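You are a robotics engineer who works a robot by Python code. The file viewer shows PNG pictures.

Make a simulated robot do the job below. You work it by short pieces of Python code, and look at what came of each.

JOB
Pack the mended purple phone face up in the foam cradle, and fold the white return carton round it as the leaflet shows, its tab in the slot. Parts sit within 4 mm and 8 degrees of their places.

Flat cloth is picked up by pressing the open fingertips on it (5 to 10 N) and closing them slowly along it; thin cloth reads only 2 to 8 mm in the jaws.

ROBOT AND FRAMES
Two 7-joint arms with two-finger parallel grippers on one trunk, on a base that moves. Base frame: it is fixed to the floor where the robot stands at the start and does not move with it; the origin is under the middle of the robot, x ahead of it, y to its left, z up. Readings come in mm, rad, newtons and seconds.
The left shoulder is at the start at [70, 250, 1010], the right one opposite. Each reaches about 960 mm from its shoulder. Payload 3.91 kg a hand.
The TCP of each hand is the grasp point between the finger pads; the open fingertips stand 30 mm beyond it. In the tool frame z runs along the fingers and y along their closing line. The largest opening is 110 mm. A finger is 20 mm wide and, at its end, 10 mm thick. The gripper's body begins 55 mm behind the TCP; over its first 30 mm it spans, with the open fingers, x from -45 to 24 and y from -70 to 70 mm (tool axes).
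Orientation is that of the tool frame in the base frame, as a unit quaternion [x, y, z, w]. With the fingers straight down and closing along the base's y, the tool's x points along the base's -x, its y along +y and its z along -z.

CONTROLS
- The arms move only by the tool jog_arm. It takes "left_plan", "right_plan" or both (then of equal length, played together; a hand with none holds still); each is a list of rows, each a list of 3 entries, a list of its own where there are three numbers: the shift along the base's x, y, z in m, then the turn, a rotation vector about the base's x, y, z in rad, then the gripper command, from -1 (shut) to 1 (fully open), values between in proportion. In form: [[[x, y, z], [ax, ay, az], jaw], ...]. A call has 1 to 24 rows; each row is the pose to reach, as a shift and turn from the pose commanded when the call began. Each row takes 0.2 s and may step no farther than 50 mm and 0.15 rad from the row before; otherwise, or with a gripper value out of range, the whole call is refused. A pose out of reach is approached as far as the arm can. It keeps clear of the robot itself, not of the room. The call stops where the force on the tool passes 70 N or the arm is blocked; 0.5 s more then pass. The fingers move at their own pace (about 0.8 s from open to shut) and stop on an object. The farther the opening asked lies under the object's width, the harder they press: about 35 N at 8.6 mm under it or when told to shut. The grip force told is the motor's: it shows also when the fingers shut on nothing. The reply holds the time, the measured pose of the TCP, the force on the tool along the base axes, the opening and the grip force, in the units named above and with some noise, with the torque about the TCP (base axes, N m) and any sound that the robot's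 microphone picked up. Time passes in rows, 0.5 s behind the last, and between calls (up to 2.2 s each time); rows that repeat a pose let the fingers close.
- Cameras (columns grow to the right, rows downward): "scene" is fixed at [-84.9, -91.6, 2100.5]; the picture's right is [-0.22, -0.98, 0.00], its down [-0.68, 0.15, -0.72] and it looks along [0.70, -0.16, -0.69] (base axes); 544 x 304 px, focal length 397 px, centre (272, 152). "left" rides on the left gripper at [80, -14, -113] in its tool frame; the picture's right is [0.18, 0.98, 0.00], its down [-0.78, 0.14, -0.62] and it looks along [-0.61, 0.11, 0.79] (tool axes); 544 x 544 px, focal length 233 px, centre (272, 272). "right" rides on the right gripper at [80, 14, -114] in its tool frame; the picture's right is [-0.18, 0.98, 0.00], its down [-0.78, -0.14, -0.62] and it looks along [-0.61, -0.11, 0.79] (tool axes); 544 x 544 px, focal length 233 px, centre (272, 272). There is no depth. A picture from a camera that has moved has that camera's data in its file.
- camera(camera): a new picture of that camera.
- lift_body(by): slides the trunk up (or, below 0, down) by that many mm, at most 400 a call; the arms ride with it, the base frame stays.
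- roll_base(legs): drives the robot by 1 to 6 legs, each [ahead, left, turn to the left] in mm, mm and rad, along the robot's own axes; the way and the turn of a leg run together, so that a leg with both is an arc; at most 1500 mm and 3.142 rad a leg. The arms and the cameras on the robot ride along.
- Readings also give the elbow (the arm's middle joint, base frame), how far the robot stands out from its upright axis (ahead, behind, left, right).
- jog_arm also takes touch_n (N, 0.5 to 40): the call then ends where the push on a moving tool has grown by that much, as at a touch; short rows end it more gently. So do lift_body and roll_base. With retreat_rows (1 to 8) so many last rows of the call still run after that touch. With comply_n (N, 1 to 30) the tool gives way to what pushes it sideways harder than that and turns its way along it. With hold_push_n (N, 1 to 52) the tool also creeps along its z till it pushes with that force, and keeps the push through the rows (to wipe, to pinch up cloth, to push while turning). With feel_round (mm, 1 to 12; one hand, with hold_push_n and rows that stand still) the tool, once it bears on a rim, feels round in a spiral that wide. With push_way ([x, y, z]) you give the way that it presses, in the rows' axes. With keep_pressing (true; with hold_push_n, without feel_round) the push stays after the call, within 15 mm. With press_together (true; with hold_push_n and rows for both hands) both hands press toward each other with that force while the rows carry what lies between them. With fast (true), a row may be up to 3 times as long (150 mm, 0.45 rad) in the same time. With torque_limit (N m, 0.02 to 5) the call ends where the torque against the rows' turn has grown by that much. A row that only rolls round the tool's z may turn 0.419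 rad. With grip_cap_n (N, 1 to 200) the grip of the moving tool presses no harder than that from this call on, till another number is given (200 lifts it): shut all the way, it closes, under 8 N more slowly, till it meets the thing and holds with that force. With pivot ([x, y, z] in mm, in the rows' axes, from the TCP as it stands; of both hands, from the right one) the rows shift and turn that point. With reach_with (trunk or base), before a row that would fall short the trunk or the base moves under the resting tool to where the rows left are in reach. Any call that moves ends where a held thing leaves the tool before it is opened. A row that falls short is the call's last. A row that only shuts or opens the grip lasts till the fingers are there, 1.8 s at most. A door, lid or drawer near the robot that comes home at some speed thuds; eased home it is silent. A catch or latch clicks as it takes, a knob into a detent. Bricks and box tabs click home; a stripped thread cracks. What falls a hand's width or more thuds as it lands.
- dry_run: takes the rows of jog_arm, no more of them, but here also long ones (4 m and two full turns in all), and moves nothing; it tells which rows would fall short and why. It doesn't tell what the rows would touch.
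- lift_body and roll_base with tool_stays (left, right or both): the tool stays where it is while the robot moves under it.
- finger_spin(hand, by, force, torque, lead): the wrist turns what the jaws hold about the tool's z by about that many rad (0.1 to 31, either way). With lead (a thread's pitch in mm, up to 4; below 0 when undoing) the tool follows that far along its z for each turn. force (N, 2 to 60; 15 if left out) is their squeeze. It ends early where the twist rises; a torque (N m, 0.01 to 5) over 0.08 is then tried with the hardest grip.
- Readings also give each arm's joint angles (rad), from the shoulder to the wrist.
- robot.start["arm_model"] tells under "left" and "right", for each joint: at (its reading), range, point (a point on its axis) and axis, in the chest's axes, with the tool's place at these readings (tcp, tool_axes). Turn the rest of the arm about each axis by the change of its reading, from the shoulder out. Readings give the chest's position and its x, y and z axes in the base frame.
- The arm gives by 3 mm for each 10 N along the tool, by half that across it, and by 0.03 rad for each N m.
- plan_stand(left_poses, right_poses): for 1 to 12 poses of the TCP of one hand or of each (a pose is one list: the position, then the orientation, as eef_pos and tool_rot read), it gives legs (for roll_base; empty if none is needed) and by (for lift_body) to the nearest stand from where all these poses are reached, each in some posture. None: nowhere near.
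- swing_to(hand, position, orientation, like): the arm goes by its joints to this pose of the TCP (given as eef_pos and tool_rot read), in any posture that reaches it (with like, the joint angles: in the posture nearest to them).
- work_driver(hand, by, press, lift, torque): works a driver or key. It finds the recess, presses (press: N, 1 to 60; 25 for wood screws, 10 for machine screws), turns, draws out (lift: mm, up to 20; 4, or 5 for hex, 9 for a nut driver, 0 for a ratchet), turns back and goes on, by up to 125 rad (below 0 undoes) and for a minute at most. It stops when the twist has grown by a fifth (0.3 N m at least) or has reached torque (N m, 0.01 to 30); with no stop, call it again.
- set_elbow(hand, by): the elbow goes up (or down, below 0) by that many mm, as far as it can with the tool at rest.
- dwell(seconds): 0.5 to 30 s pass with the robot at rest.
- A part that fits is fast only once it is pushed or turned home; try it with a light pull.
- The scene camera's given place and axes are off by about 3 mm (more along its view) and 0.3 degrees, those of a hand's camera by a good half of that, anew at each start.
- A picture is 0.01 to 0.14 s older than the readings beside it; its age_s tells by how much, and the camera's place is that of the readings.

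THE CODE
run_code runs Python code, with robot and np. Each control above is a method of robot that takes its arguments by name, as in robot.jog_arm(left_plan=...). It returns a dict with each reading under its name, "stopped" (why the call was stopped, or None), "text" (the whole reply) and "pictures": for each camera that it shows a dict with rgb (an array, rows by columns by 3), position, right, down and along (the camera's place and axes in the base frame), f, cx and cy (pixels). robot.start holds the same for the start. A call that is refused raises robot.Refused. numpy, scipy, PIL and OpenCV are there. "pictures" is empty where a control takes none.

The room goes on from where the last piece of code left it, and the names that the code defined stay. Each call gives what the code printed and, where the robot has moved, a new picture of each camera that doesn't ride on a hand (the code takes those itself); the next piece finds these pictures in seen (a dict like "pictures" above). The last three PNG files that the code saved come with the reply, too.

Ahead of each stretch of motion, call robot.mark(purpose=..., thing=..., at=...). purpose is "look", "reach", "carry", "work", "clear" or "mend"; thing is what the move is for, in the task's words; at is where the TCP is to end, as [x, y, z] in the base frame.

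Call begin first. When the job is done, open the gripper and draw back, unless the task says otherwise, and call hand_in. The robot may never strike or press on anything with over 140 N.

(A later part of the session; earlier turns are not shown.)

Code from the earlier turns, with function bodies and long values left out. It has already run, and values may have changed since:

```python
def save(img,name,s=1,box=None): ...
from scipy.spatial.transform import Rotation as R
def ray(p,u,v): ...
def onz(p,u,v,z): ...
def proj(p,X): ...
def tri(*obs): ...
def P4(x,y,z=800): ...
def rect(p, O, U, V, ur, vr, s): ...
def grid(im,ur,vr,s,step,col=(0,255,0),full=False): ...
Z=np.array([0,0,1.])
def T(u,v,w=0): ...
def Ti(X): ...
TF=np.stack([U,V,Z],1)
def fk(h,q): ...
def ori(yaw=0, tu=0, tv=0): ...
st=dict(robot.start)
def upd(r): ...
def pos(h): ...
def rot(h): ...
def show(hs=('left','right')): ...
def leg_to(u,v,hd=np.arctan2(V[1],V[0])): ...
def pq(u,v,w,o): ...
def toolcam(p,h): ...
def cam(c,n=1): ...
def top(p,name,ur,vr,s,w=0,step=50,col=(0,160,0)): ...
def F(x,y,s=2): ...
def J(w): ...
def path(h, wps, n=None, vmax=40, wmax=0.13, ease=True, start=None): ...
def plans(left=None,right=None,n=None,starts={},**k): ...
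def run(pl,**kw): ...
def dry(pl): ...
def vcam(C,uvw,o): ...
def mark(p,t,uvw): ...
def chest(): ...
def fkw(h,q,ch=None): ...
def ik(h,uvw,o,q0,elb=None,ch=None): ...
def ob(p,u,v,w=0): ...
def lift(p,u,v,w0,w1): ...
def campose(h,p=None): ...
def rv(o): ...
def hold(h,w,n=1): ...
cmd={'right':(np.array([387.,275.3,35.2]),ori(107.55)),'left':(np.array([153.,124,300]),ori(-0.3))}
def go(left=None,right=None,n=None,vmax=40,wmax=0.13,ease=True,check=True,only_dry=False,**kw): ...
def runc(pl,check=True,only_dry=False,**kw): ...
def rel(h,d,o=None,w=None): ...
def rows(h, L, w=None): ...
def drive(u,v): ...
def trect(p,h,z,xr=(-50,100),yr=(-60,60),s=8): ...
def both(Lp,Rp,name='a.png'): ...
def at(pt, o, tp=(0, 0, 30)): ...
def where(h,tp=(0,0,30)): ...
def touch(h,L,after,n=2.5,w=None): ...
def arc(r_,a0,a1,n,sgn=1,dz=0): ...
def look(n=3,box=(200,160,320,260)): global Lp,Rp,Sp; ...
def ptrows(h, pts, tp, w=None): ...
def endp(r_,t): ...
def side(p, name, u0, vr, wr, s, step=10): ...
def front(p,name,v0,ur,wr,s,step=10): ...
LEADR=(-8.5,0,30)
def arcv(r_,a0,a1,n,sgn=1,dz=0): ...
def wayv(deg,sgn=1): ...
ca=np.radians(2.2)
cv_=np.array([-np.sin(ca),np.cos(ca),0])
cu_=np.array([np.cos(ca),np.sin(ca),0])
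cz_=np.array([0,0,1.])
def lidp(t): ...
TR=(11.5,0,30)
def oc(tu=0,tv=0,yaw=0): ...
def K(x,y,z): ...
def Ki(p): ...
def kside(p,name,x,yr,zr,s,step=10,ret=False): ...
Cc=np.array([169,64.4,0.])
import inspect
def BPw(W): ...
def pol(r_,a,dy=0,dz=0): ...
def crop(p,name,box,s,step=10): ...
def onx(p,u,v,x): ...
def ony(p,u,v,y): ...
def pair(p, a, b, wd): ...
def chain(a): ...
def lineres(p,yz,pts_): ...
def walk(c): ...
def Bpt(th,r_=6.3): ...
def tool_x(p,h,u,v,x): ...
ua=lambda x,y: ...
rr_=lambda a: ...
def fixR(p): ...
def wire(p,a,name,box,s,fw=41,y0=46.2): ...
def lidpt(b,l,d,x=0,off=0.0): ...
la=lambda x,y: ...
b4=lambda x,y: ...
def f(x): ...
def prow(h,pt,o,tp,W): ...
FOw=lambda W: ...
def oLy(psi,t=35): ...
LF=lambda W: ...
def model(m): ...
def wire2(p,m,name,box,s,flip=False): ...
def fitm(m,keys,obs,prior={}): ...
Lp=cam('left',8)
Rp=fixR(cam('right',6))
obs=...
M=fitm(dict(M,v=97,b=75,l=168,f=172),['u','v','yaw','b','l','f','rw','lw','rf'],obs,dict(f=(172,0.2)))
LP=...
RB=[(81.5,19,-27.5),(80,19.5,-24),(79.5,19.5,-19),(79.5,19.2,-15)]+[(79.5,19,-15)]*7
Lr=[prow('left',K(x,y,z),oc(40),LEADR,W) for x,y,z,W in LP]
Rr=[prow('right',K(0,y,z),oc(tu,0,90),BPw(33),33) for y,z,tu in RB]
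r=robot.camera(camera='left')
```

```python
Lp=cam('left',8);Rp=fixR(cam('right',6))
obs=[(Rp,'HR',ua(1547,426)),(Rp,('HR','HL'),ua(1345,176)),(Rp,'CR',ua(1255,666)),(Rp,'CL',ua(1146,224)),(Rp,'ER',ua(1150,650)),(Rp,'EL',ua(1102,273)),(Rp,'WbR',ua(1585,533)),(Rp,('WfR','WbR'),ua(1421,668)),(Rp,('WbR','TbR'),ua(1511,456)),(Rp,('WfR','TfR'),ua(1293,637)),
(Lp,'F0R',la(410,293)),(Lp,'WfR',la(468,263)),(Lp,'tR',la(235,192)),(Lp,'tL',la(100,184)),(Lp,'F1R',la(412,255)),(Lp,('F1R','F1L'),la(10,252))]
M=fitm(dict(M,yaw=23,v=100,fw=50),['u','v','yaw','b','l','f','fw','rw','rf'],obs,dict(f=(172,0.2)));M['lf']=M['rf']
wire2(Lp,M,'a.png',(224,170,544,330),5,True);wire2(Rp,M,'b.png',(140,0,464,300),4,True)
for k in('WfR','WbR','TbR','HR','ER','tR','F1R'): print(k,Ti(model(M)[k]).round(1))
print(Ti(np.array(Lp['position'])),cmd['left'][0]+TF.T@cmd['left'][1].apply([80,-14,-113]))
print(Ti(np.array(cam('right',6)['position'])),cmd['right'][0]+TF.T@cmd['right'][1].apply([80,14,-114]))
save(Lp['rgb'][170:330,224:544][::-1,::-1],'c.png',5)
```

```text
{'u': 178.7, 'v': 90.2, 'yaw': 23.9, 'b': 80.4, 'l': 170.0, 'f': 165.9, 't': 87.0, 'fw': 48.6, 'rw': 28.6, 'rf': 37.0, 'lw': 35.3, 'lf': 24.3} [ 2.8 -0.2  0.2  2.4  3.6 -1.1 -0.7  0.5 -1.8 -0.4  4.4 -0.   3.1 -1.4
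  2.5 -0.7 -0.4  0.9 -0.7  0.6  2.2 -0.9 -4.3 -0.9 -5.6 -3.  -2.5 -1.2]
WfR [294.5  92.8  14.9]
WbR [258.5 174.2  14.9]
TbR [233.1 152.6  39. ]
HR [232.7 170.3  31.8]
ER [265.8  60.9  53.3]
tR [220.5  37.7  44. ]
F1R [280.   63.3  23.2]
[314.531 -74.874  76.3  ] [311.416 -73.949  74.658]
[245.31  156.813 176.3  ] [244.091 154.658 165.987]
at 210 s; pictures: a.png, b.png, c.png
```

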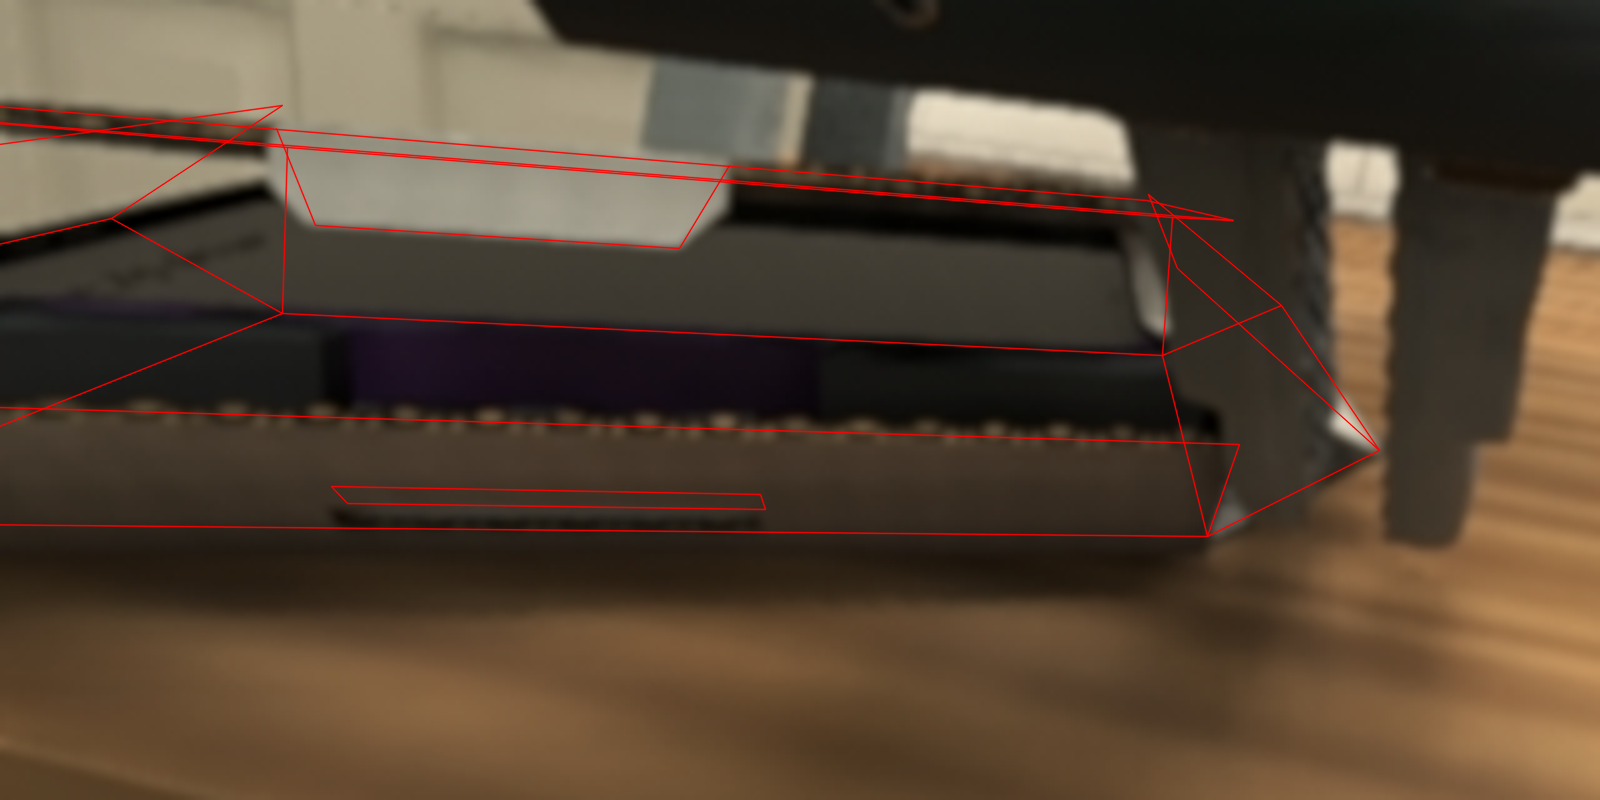

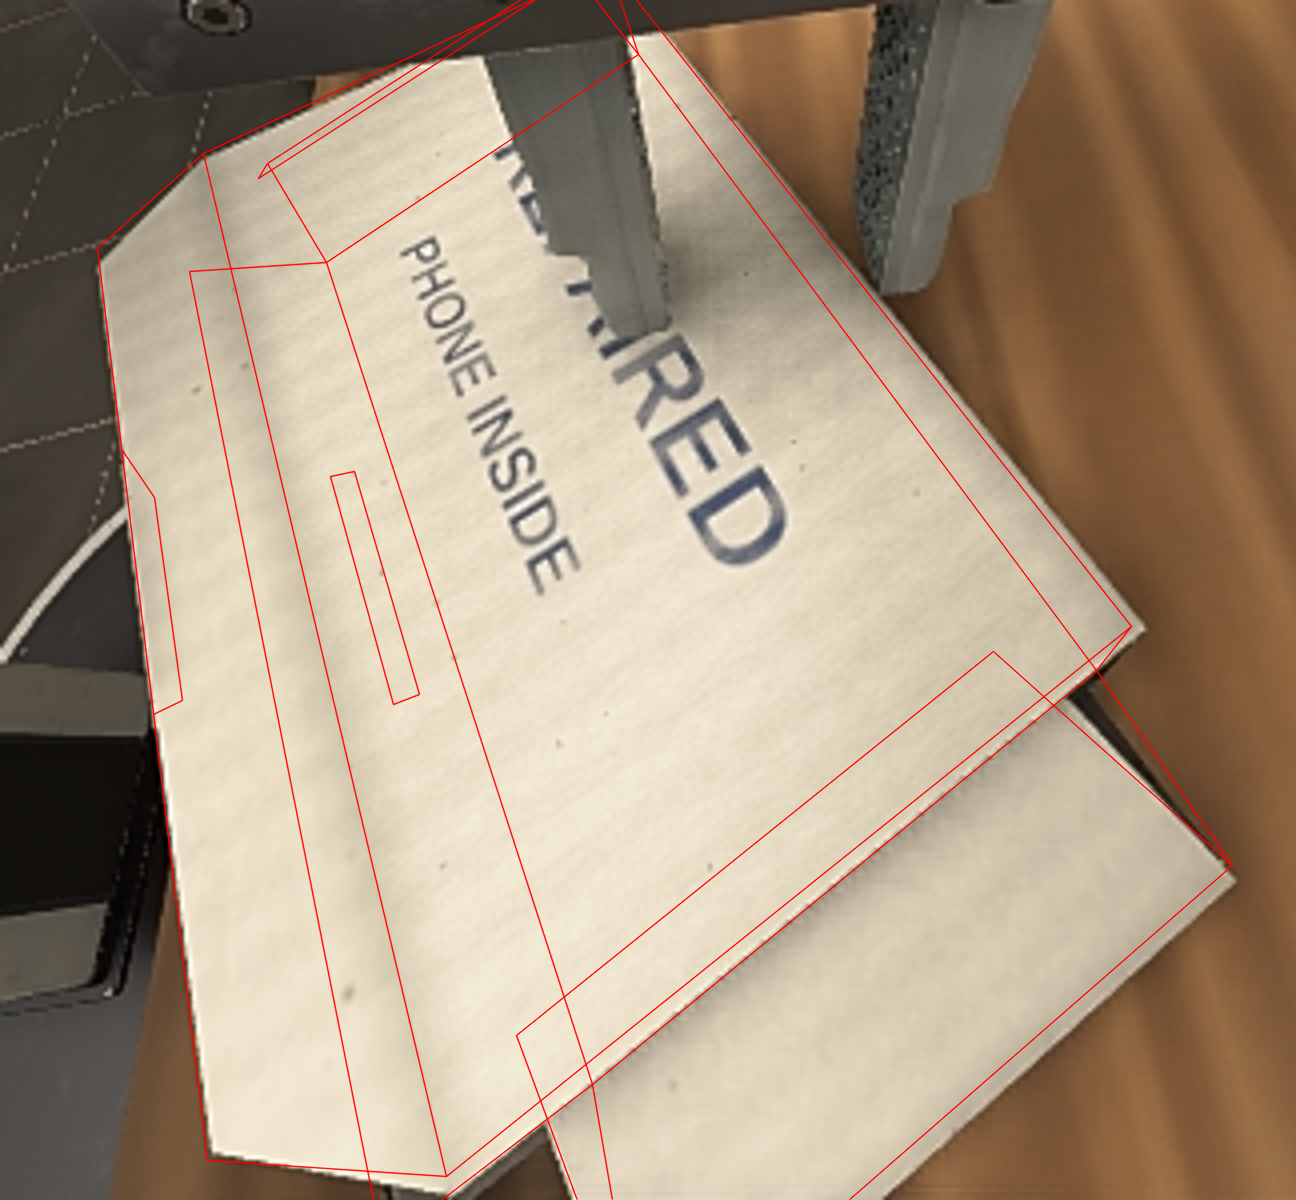

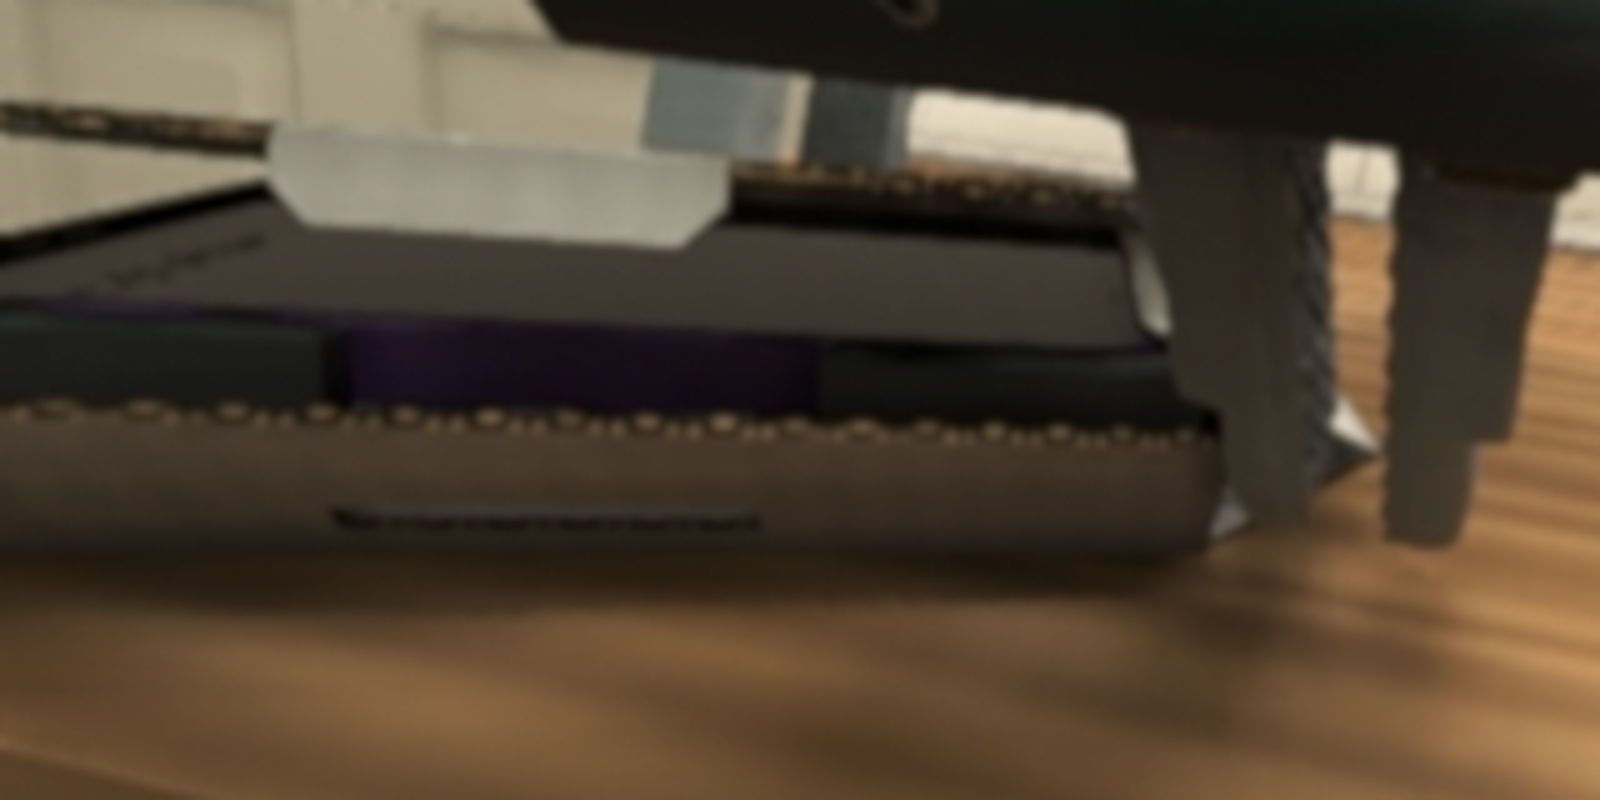

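```python
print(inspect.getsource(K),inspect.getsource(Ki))
def setK(u,v,yaw):
    global Cc,ca,cu_,cv_
    Cc=np.array([u,v,0.]);ca=np.radians(yaw);cu_=np.array([np.cos(ca),np.sin(ca),0]);cv_=np.array([-np.sin(ca),np.cos(ca),0])
setK(179.2,90.5,23.9)
print(Ki(cmd['left'][0]+TF.T@cmd['left'][1].apply(TR)).round(1),Ki(K(1,2,3)))
oP=oc(42,8,0)
TO=(11.5,10,30)  # trailing corner, outer face toward -x
print(Ki(cmd['left'][0]+TF.T@cmd['left'][1].apply(TO)).round(1))
q=np.array(st['left_joint angles'])
for x_,y_,z_ in[(114,-40,10),(112,-10,8),(82,-10,23)]:
    p=at(K(x_,y_,z_),oP,TO);q,res=ik('left',p,oP,q);print(p.round(),q.round(2),round(res,2));print(fkw('left',q)[2][3:].round())
print(fkw('right',np.array(st['right_joint angles']))[2].round())
go(left=[(at(K(112,-62,12),oc(40,2,-15),TO),oc(40,2,-15),0),(at(K(116,-40,10),oc(41,6,-5),TO),oc(41,6,-5),0),(at(K(112,-10,8),oP,TO),oP,0),(at(K(82,-10,23),oP,TO),oP,0)],only_dry=True)
```

```text
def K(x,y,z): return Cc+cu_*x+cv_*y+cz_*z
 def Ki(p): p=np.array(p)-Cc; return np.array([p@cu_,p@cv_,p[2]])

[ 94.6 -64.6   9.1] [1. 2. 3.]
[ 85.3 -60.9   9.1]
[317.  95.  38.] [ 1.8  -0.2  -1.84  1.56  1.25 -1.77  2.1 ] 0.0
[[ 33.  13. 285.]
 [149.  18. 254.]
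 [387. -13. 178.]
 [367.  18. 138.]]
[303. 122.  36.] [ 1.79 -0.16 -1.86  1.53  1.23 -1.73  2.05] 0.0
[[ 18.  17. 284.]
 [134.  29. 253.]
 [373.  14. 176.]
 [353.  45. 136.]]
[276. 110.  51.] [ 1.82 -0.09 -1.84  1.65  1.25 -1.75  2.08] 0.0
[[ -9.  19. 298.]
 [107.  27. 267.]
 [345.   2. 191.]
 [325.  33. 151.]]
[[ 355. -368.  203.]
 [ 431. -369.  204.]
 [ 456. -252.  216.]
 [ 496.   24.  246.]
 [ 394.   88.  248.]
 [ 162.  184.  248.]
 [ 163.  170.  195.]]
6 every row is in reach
at 210 s; pictures: scene
```

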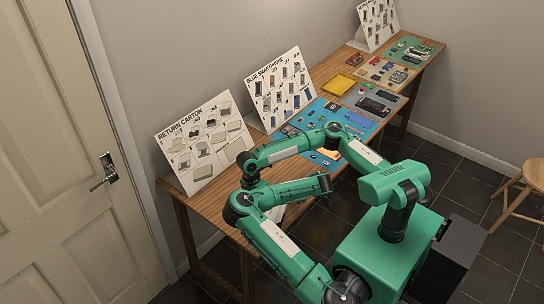

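```python
oP=oc(50,5,0)
LP=[(90,-63,10,oc(40,0,-21)),(102,-64,10,oc(42,1,-15.5)),(113,-59,9,oc(45,2.5,-9.5)),(116,-46,8,oc(48,4,-3.5)),(114,-33,7,oP),(112,-29,7,oP)]
Lr=[prow('left',K(x,y,z),o,TO,0) for x,y,z,o in LP]
Rr=rows('right',[(0,0.5,3),(0,1,6.5),(0,1.3,8.3)]+[(0,1.3,8.3)]*3)
mark('mend','right side wall of the white return carton',at(K(*LP[-1][:3]),oP,TO))
r=runc({'left':Lr,'right':Rr},grip_cap_n=200)
print(Ki(where('right',FOw(33))).round(1),Ki(where('right',BPw(33))).round(1),Ki(where('left',TO)).round(1))
look();wire2(Lp,M,'b.png',(224,170,544,330),5,True)
```

```text
Traceback (most recent call last):
  File "code99", line 6, in <module>
    r=runc({'left':Lr,'right':Rr},grip_cap_n=200)
  File "code16", line 10, in runc
    r=run(pl,**kw)
  File "code8", line 34, in run
    r=upd(robot.jog_arm(**{h+'_plan':p for h,p in pl.items()},**kw))
          ~~~~~~~~~~~~~^^^^^^^^^^^^^^^^^^^^^^^^^^^^^^^^^^^^^^^^^^^^
Refused: row 1 steps farther than a row can; nothing moved
at 210 s; pictures: scene
```

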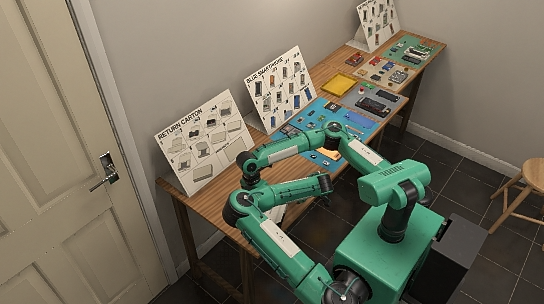

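```python
def oz(psi,tu,tv=0,yaw=0): return R.from_rotvec(Z*np.radians(psi))*oc(tu,tv,yaw)
LP=[(90,-63,10,oz(-21,40,0)),(102,-64,10,oz(-15.5,42,1)),(113,-59,9,oz(-9.5,45,2.5)),(116,-46,8,oz(-3.5,48,4)),(114,-33,7,oP),(112,-29,7,oP)]
Lr=[prow('left',K(x,y,z),o,TO,0) for x,y,z,o in LP]
print([(np.round(np.array(a[0])*1000).tolist(),round(np.linalg.norm(a[1]),2)) for a in Lr],(np.array([cu_,cv_,cz_])@TF.T@oP.as_matrix()).round(2))
r=runc({'left':Lr,'right':Rr},grip_cap_n=200)
print(Ki(where('right',FOw(33))).round(1),Ki(where('right',BPw(33))).round(1),Ki(where('left',TO)).round(1))
look();wire2(Lp,M,'b.png',(224,170,544,330),5,True)
```

```text
[([3.0, -4.0, 1.0], np.float64(0.01)), ([14.0, -12.0, 0.0], np.float64(0.11)), ([28.0, -14.0, -2.0], np.float64(0.23)), ([38.0, -6.0, -4.0], np.float64(0.35)), ([44.0, 6.0, -5.0], np.float64(0.42)), ([44.0, 10.0, -5.0], np.float64(0.42))] [[-0.07 -1.   -0.06]
 [-0.64 -0.    0.77]
 [-0.76  0.09 -0.64]]
["left joints allow a turn about the tool's z of: [4.538, -0.873]", "right joints allow a turn about the tool's z of: [3.84, -2.618]"]
t 212.4 stopped: None
left uvw [312.9  99.   35.4] rot [48.1 14.8 20.3] F [ 0.2 -0.2  0.1] M [-0.    0.03  0.04] w 0.7 g 0.0 
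   q [1.815, -0.215, -1.895, 1.625, 1.147, -1.784, 2.203] elb [ 37.  14. 294.]
right uvw [165.3 135.9  62.7] rot [-12.4  11.4  91.7] F [1.5 3.  6.7] M [-0.14 -0.07  0.1 ] w 34.3 g 3.7 
   q [1.679, 0.209, -1.611, 1.41, 1.916, -1.681, -0.408] elb [500.  26. 248.]
base [ 181. -436.] 37.3 chest z 1004.7
left meas-cmd [ 1.9 -1.2  1.3]
right meas-cmd [ 0.5 -1.   2.2]
[-5.1 15.5 40.6] [10.2 54.1 29.4] [113.4 -30.9   8.2]
at 212 s; pictures: scene, a.png, c.png, b.png
```

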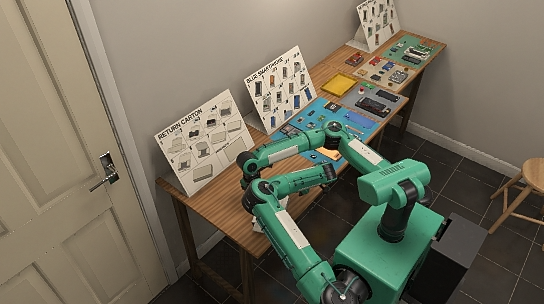

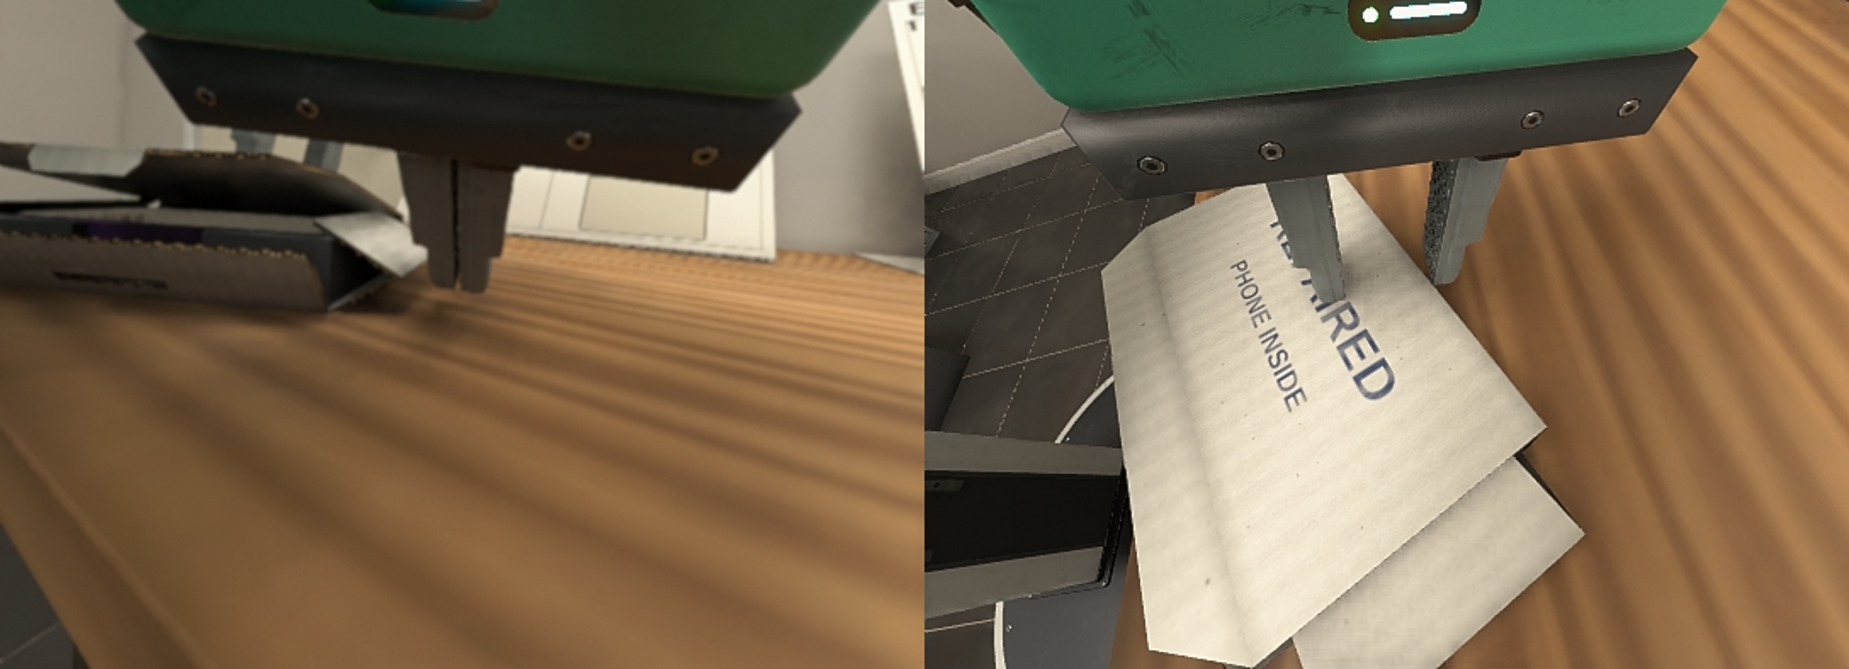

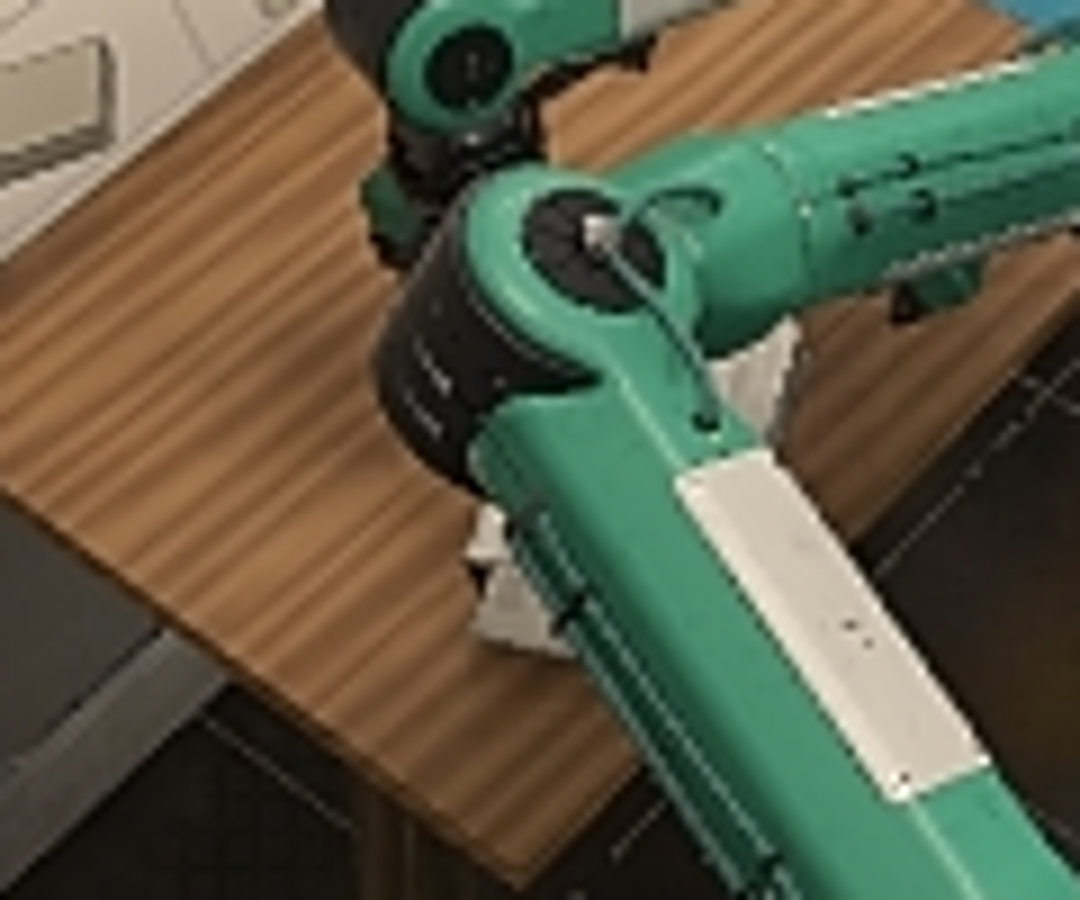

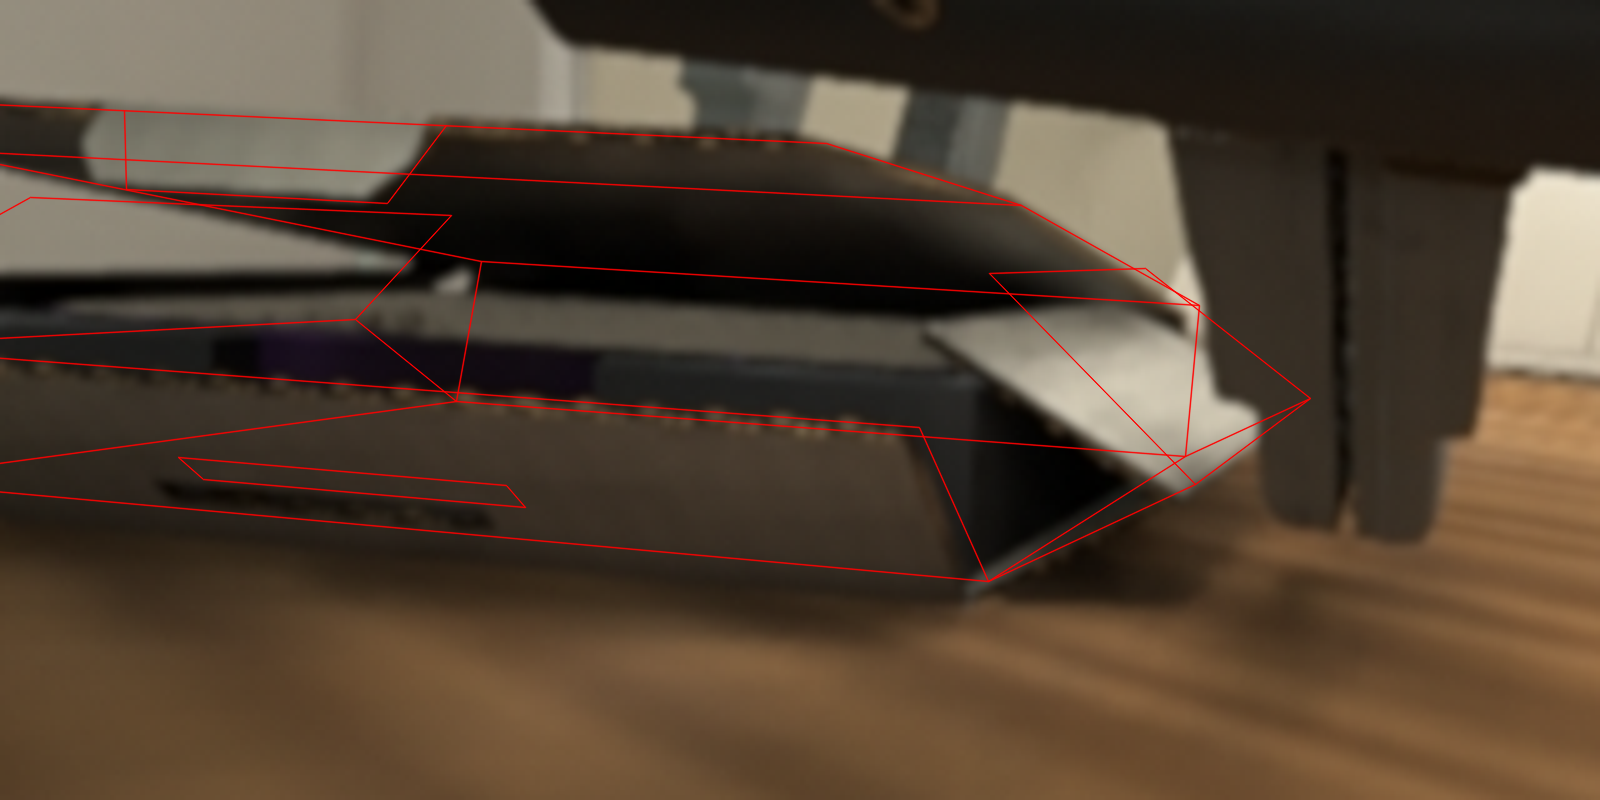

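```python
fl5=lambda x,y,box=(224,170,544,330),s=5:(box[2]-x/s,box[3]-y/s)
print('knee',ony(Lp,*fl5(1182,493),-44.5).round(1),'F0',ony(Lp,*fl5(967,597),-46.2).round(1),'tipF',ony(Lp,*fl5(922,327),-36).round(1),'tipB',ony(Lp,*fl5(1120,305),36).round(1),'cradle',ony(Lp,*fl5(978,380),-44).round(1))
def tool_xp(p,h,u,v,x): return tool_x(p,h,u,v,x)
print([tool_x(Lp,'left',*fl5(*q_),11.5) for q_ in[(1262,490),(1346,510),(1438,510)]])
print(Ki(Ti(np.array(Lp['position']))))
```

```text
knee [104.6 -44.5  13.8] F0 [ 78.3 -46.2  -1. ] tipF [ 65.7 -36.   31.4] tipB [69.3 36.  31.8] cradle [ 77.5 -44.   25.9]
[array([11.5, 10.7, 22.1]), array([11.5, -0.3, 23.8]), array([ 11.5, -12. ,  19.8])]
[ 141.167 -183.795   44.5  ]
at 212 s; pictures: none, as the robot has not moved
```

```python
LP=[(107,-29,6.5),(104,-29,7.5),(101,-29,12),(97,-29,17),(92,-29,21.5),(86.5,-29,24.5),(82,-29,25.3),(80,-29,25.3)]
Lr=[prow('left',K(*x_),oP,TO,0) for x_ in LP]
Rr=rows('right',[(0,0,1.5)]+[(0,0,2.5)]*7)
mark('mend','right side wall of the white return carton',at(K(*LP[-1][:3]),oP,TO))
r=runc({'left':Lr,'right':Rr})
print(Ki(where('right',FOw(33))).round(1),Ki(where('right',BPw(33))).round(1),Ki(where('left',TO)).round(1))
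look();save(Lp['rgb'][170:330,224:544][::-1,::-1],'b.png',5)
```

```text
["left joints allow a turn about the tool's z of: [5.236, -0.873]", "right joints allow a turn about the tool's z of: [3.84, -2.618]"]
t 214.5 stopped: None
left uvw [285.6  85.4  51. ] rot [47.7 13.8 19.9] F [14.4 -1.2 -8.1] M [-0.18 -0.44 -0.18] w 0.2 g 0.0 
   q [1.901, -0.159, -1.909, 1.749, 1.21, -1.744, 2.255] elb [ 14.   9. 326.]
right uvw [161.9 136.   67.8] rot [-11.9  12.5  91.1] F [-11.8   2.2  12.2] M [-0.32  0.16 -0.34] w 32.9 g 0.6 
   q [1.682, 0.206, -1.6, 1.403, 1.929, -1.679, -0.398] elb [498.  26. 248.]
base [ 181. -436.] 37.3 chest z 1004.4
left meas-cmd [ 3.8 -1.8 -1.4]
right meas-cmd [-2.9 -0.9  4.8]
[-8.9 17.1 45.9] [ 6.7 55.5 34.5] [ 83.3 -32.4  23.5]
at 214 s; pictures: scene, a.png, c.png, b.png
```

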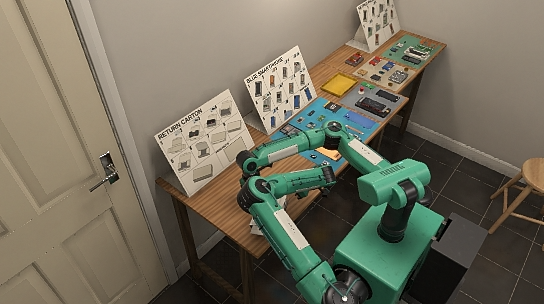

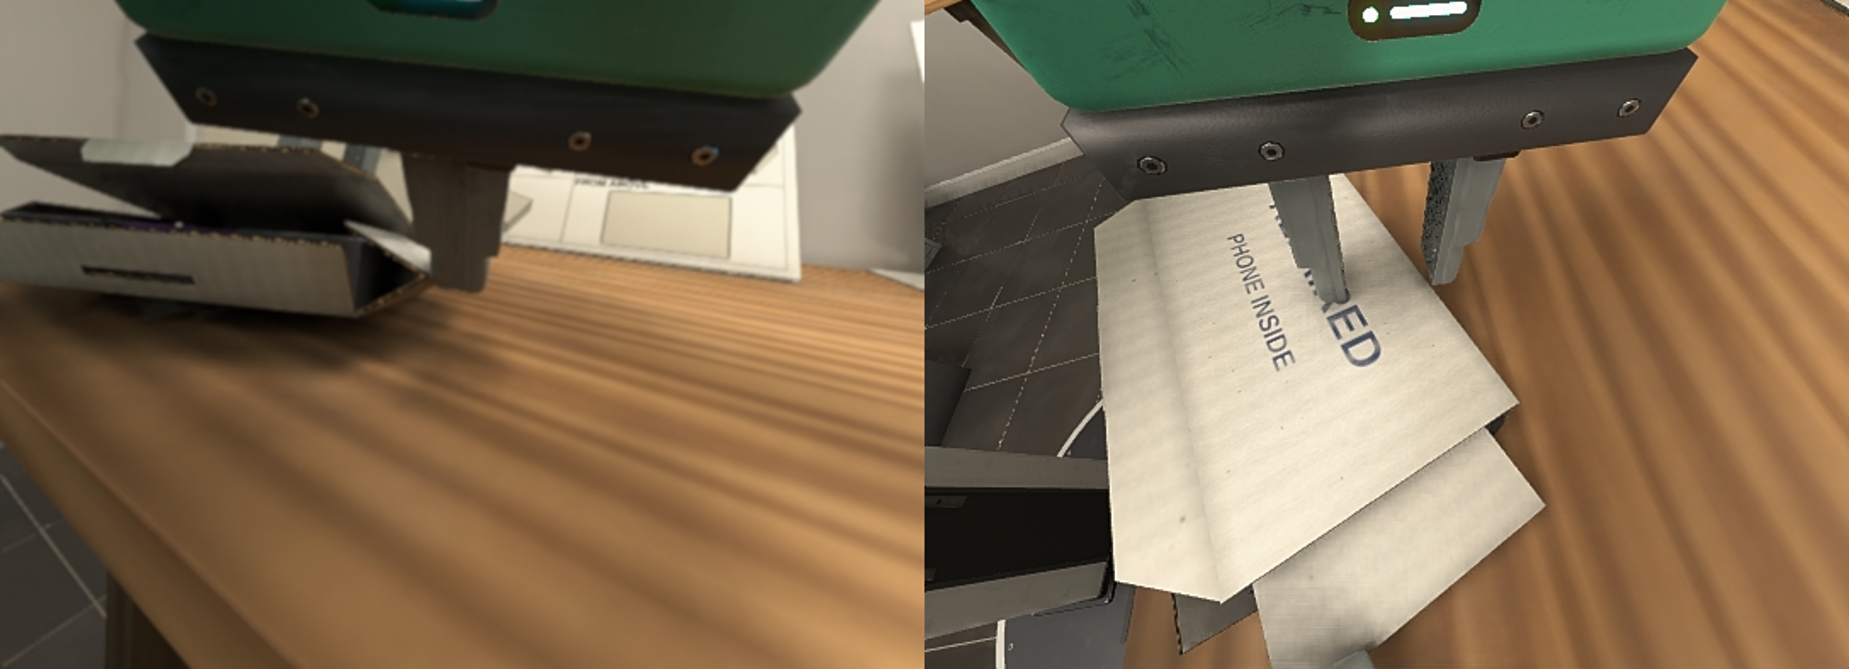

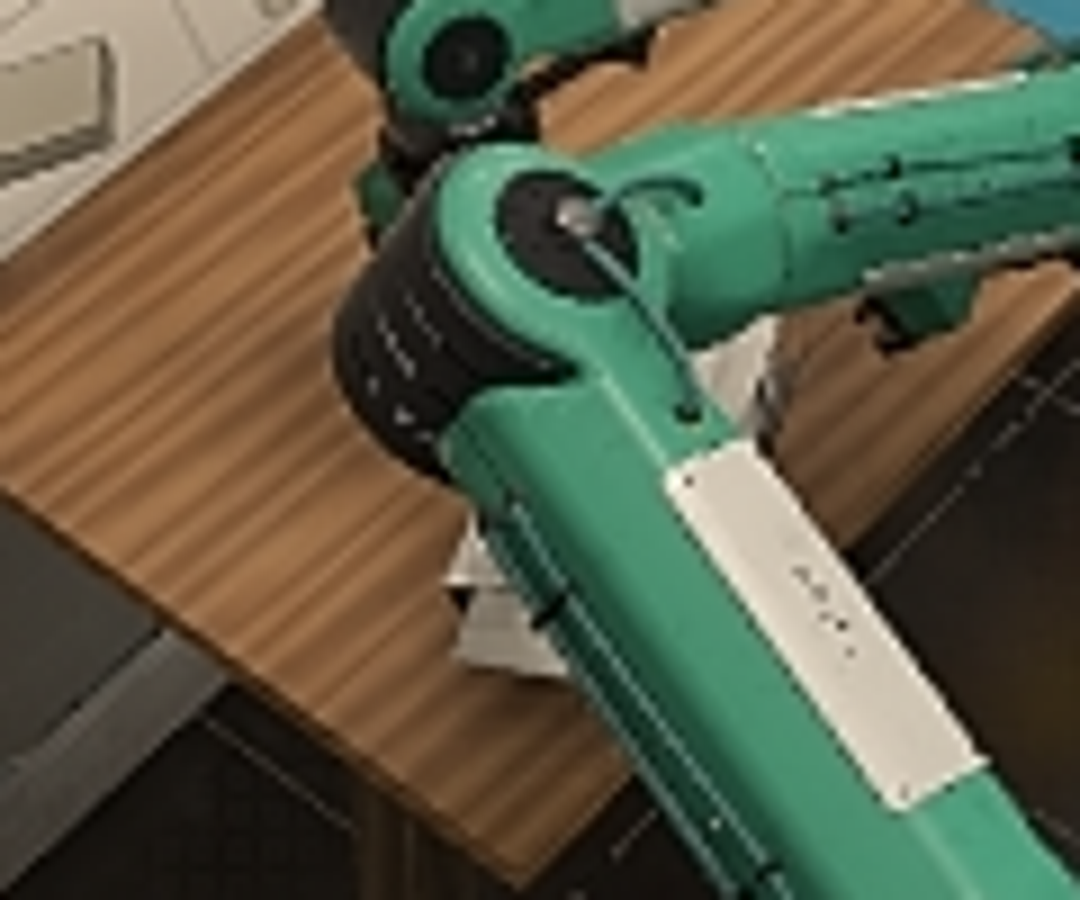

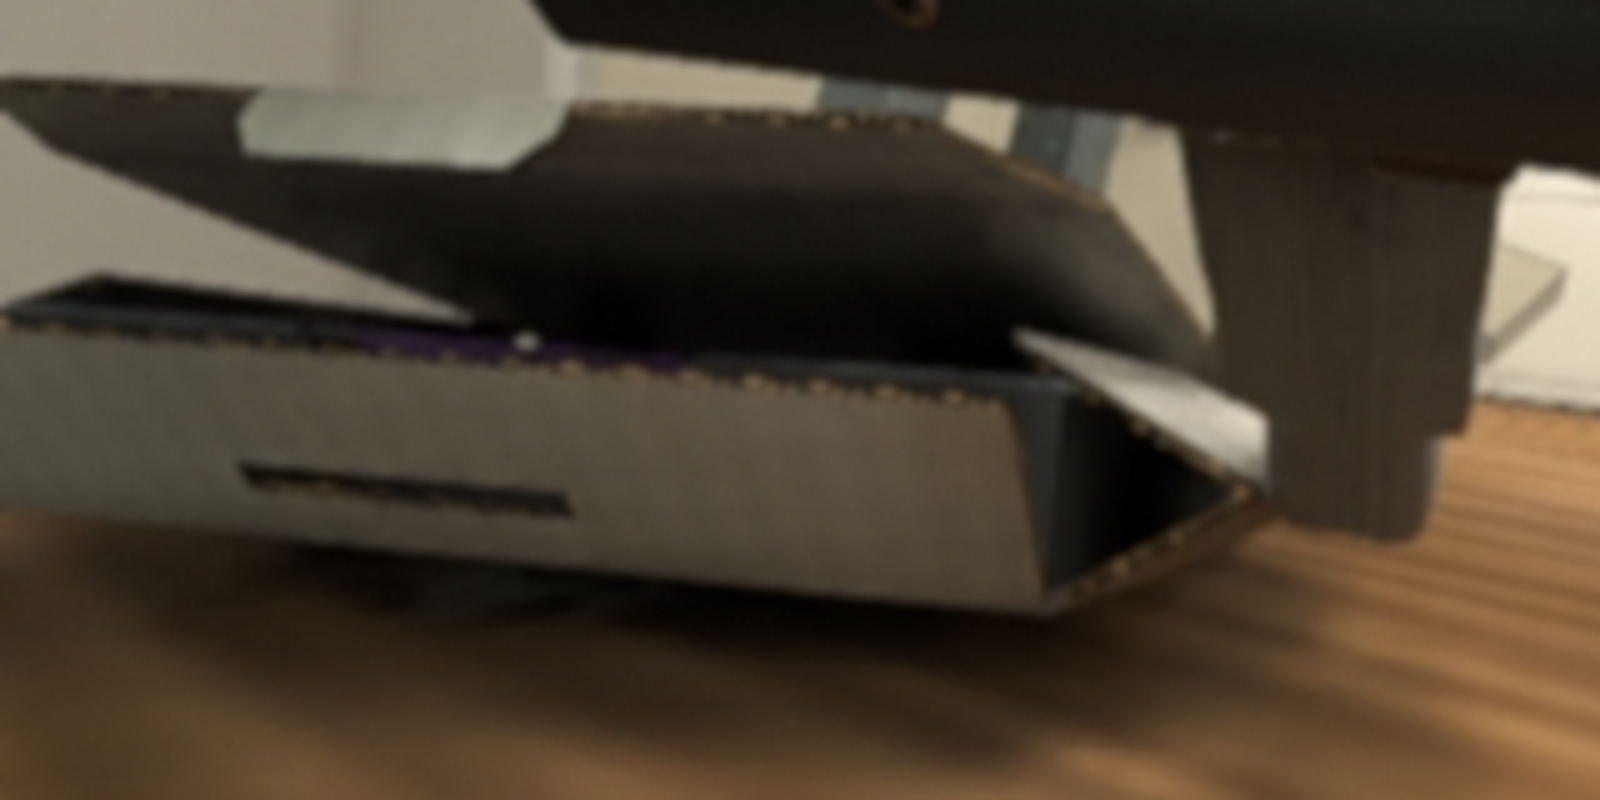

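```python
pf=Ki(cmd['right'][0]+TF.T@cmd['right'][1].apply(FOw(33)));print(pf.round(1))
LP=[(81.5,-29,20),(83,-29,13),(85,-29,8.5),(88,-29,7)]
Lr=[prow('left',K(*x_),oP,TO,0) for x_ in LP]
Rr=[prow('right',K(pf[0]-1,pf[1]+dy,z),oz(ps,tu,0,90),FOw(33),33) for dy,z,ps,tu in[(0.5,44,-17,-18),(1,45,-11,-23),(1,45,-5,-28),(1,45,-1.5,-32)]]
mark('mend','white return carton',at(K(*LP[-1][:3]),oP,TO))
r=runc({'left':Lr,'right':Rr})
print(Ki(where('right',FOw(33))).round(1),Ki(where('right',BPw(33))).round(1),Ki(where('left',TO)).round(1))
look();save(Lp['rgb'][170:330,224:544][::-1,::-1],'b.png',5)
```

```text
[-5.3 16.7 40.9]
["left joints allow a turn about the tool's z of: [5.061, -0.873]", "right joints allow a turn about the tool's z of: [4.189, -1.396]"]
t 215.7 stopped: None
left uvw [289.   89.7  34.1] rot [48.4 15.  20.3] F [-0.7  0.3  0.3] M [-0.03  0.02 -0.02] w 0.5 g 0.1 
   q [1.874, -0.183, -1.939, 1.716, 1.192, -1.749, 2.26] elb [ 25.  13. 314.]
right uvw [149.9 138.8  57.7] rot [-31.4  20.8 108.8] F [-1.   2.6  6. ] M [-0.02 -0.1  -0.04] w 33.2 g 0.6 
   q [1.707, 0.021, -1.752, 1.11, 2.122, -1.908, -0.853] elb [422.  31. 254.]
base [ 181. -436.] 37.3 chest z 1002.8
left meas-cmd [-0.  -0.7 -0. ]
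right meas-cmd [-0.3 -0.2  1.3]
[-6.8 17.6 46.3] [-5.6 54.1 23.5] [ 87.7 -29.5   7. ]
at 216 s; pictures: scene, a.png, c.png, b.png
```

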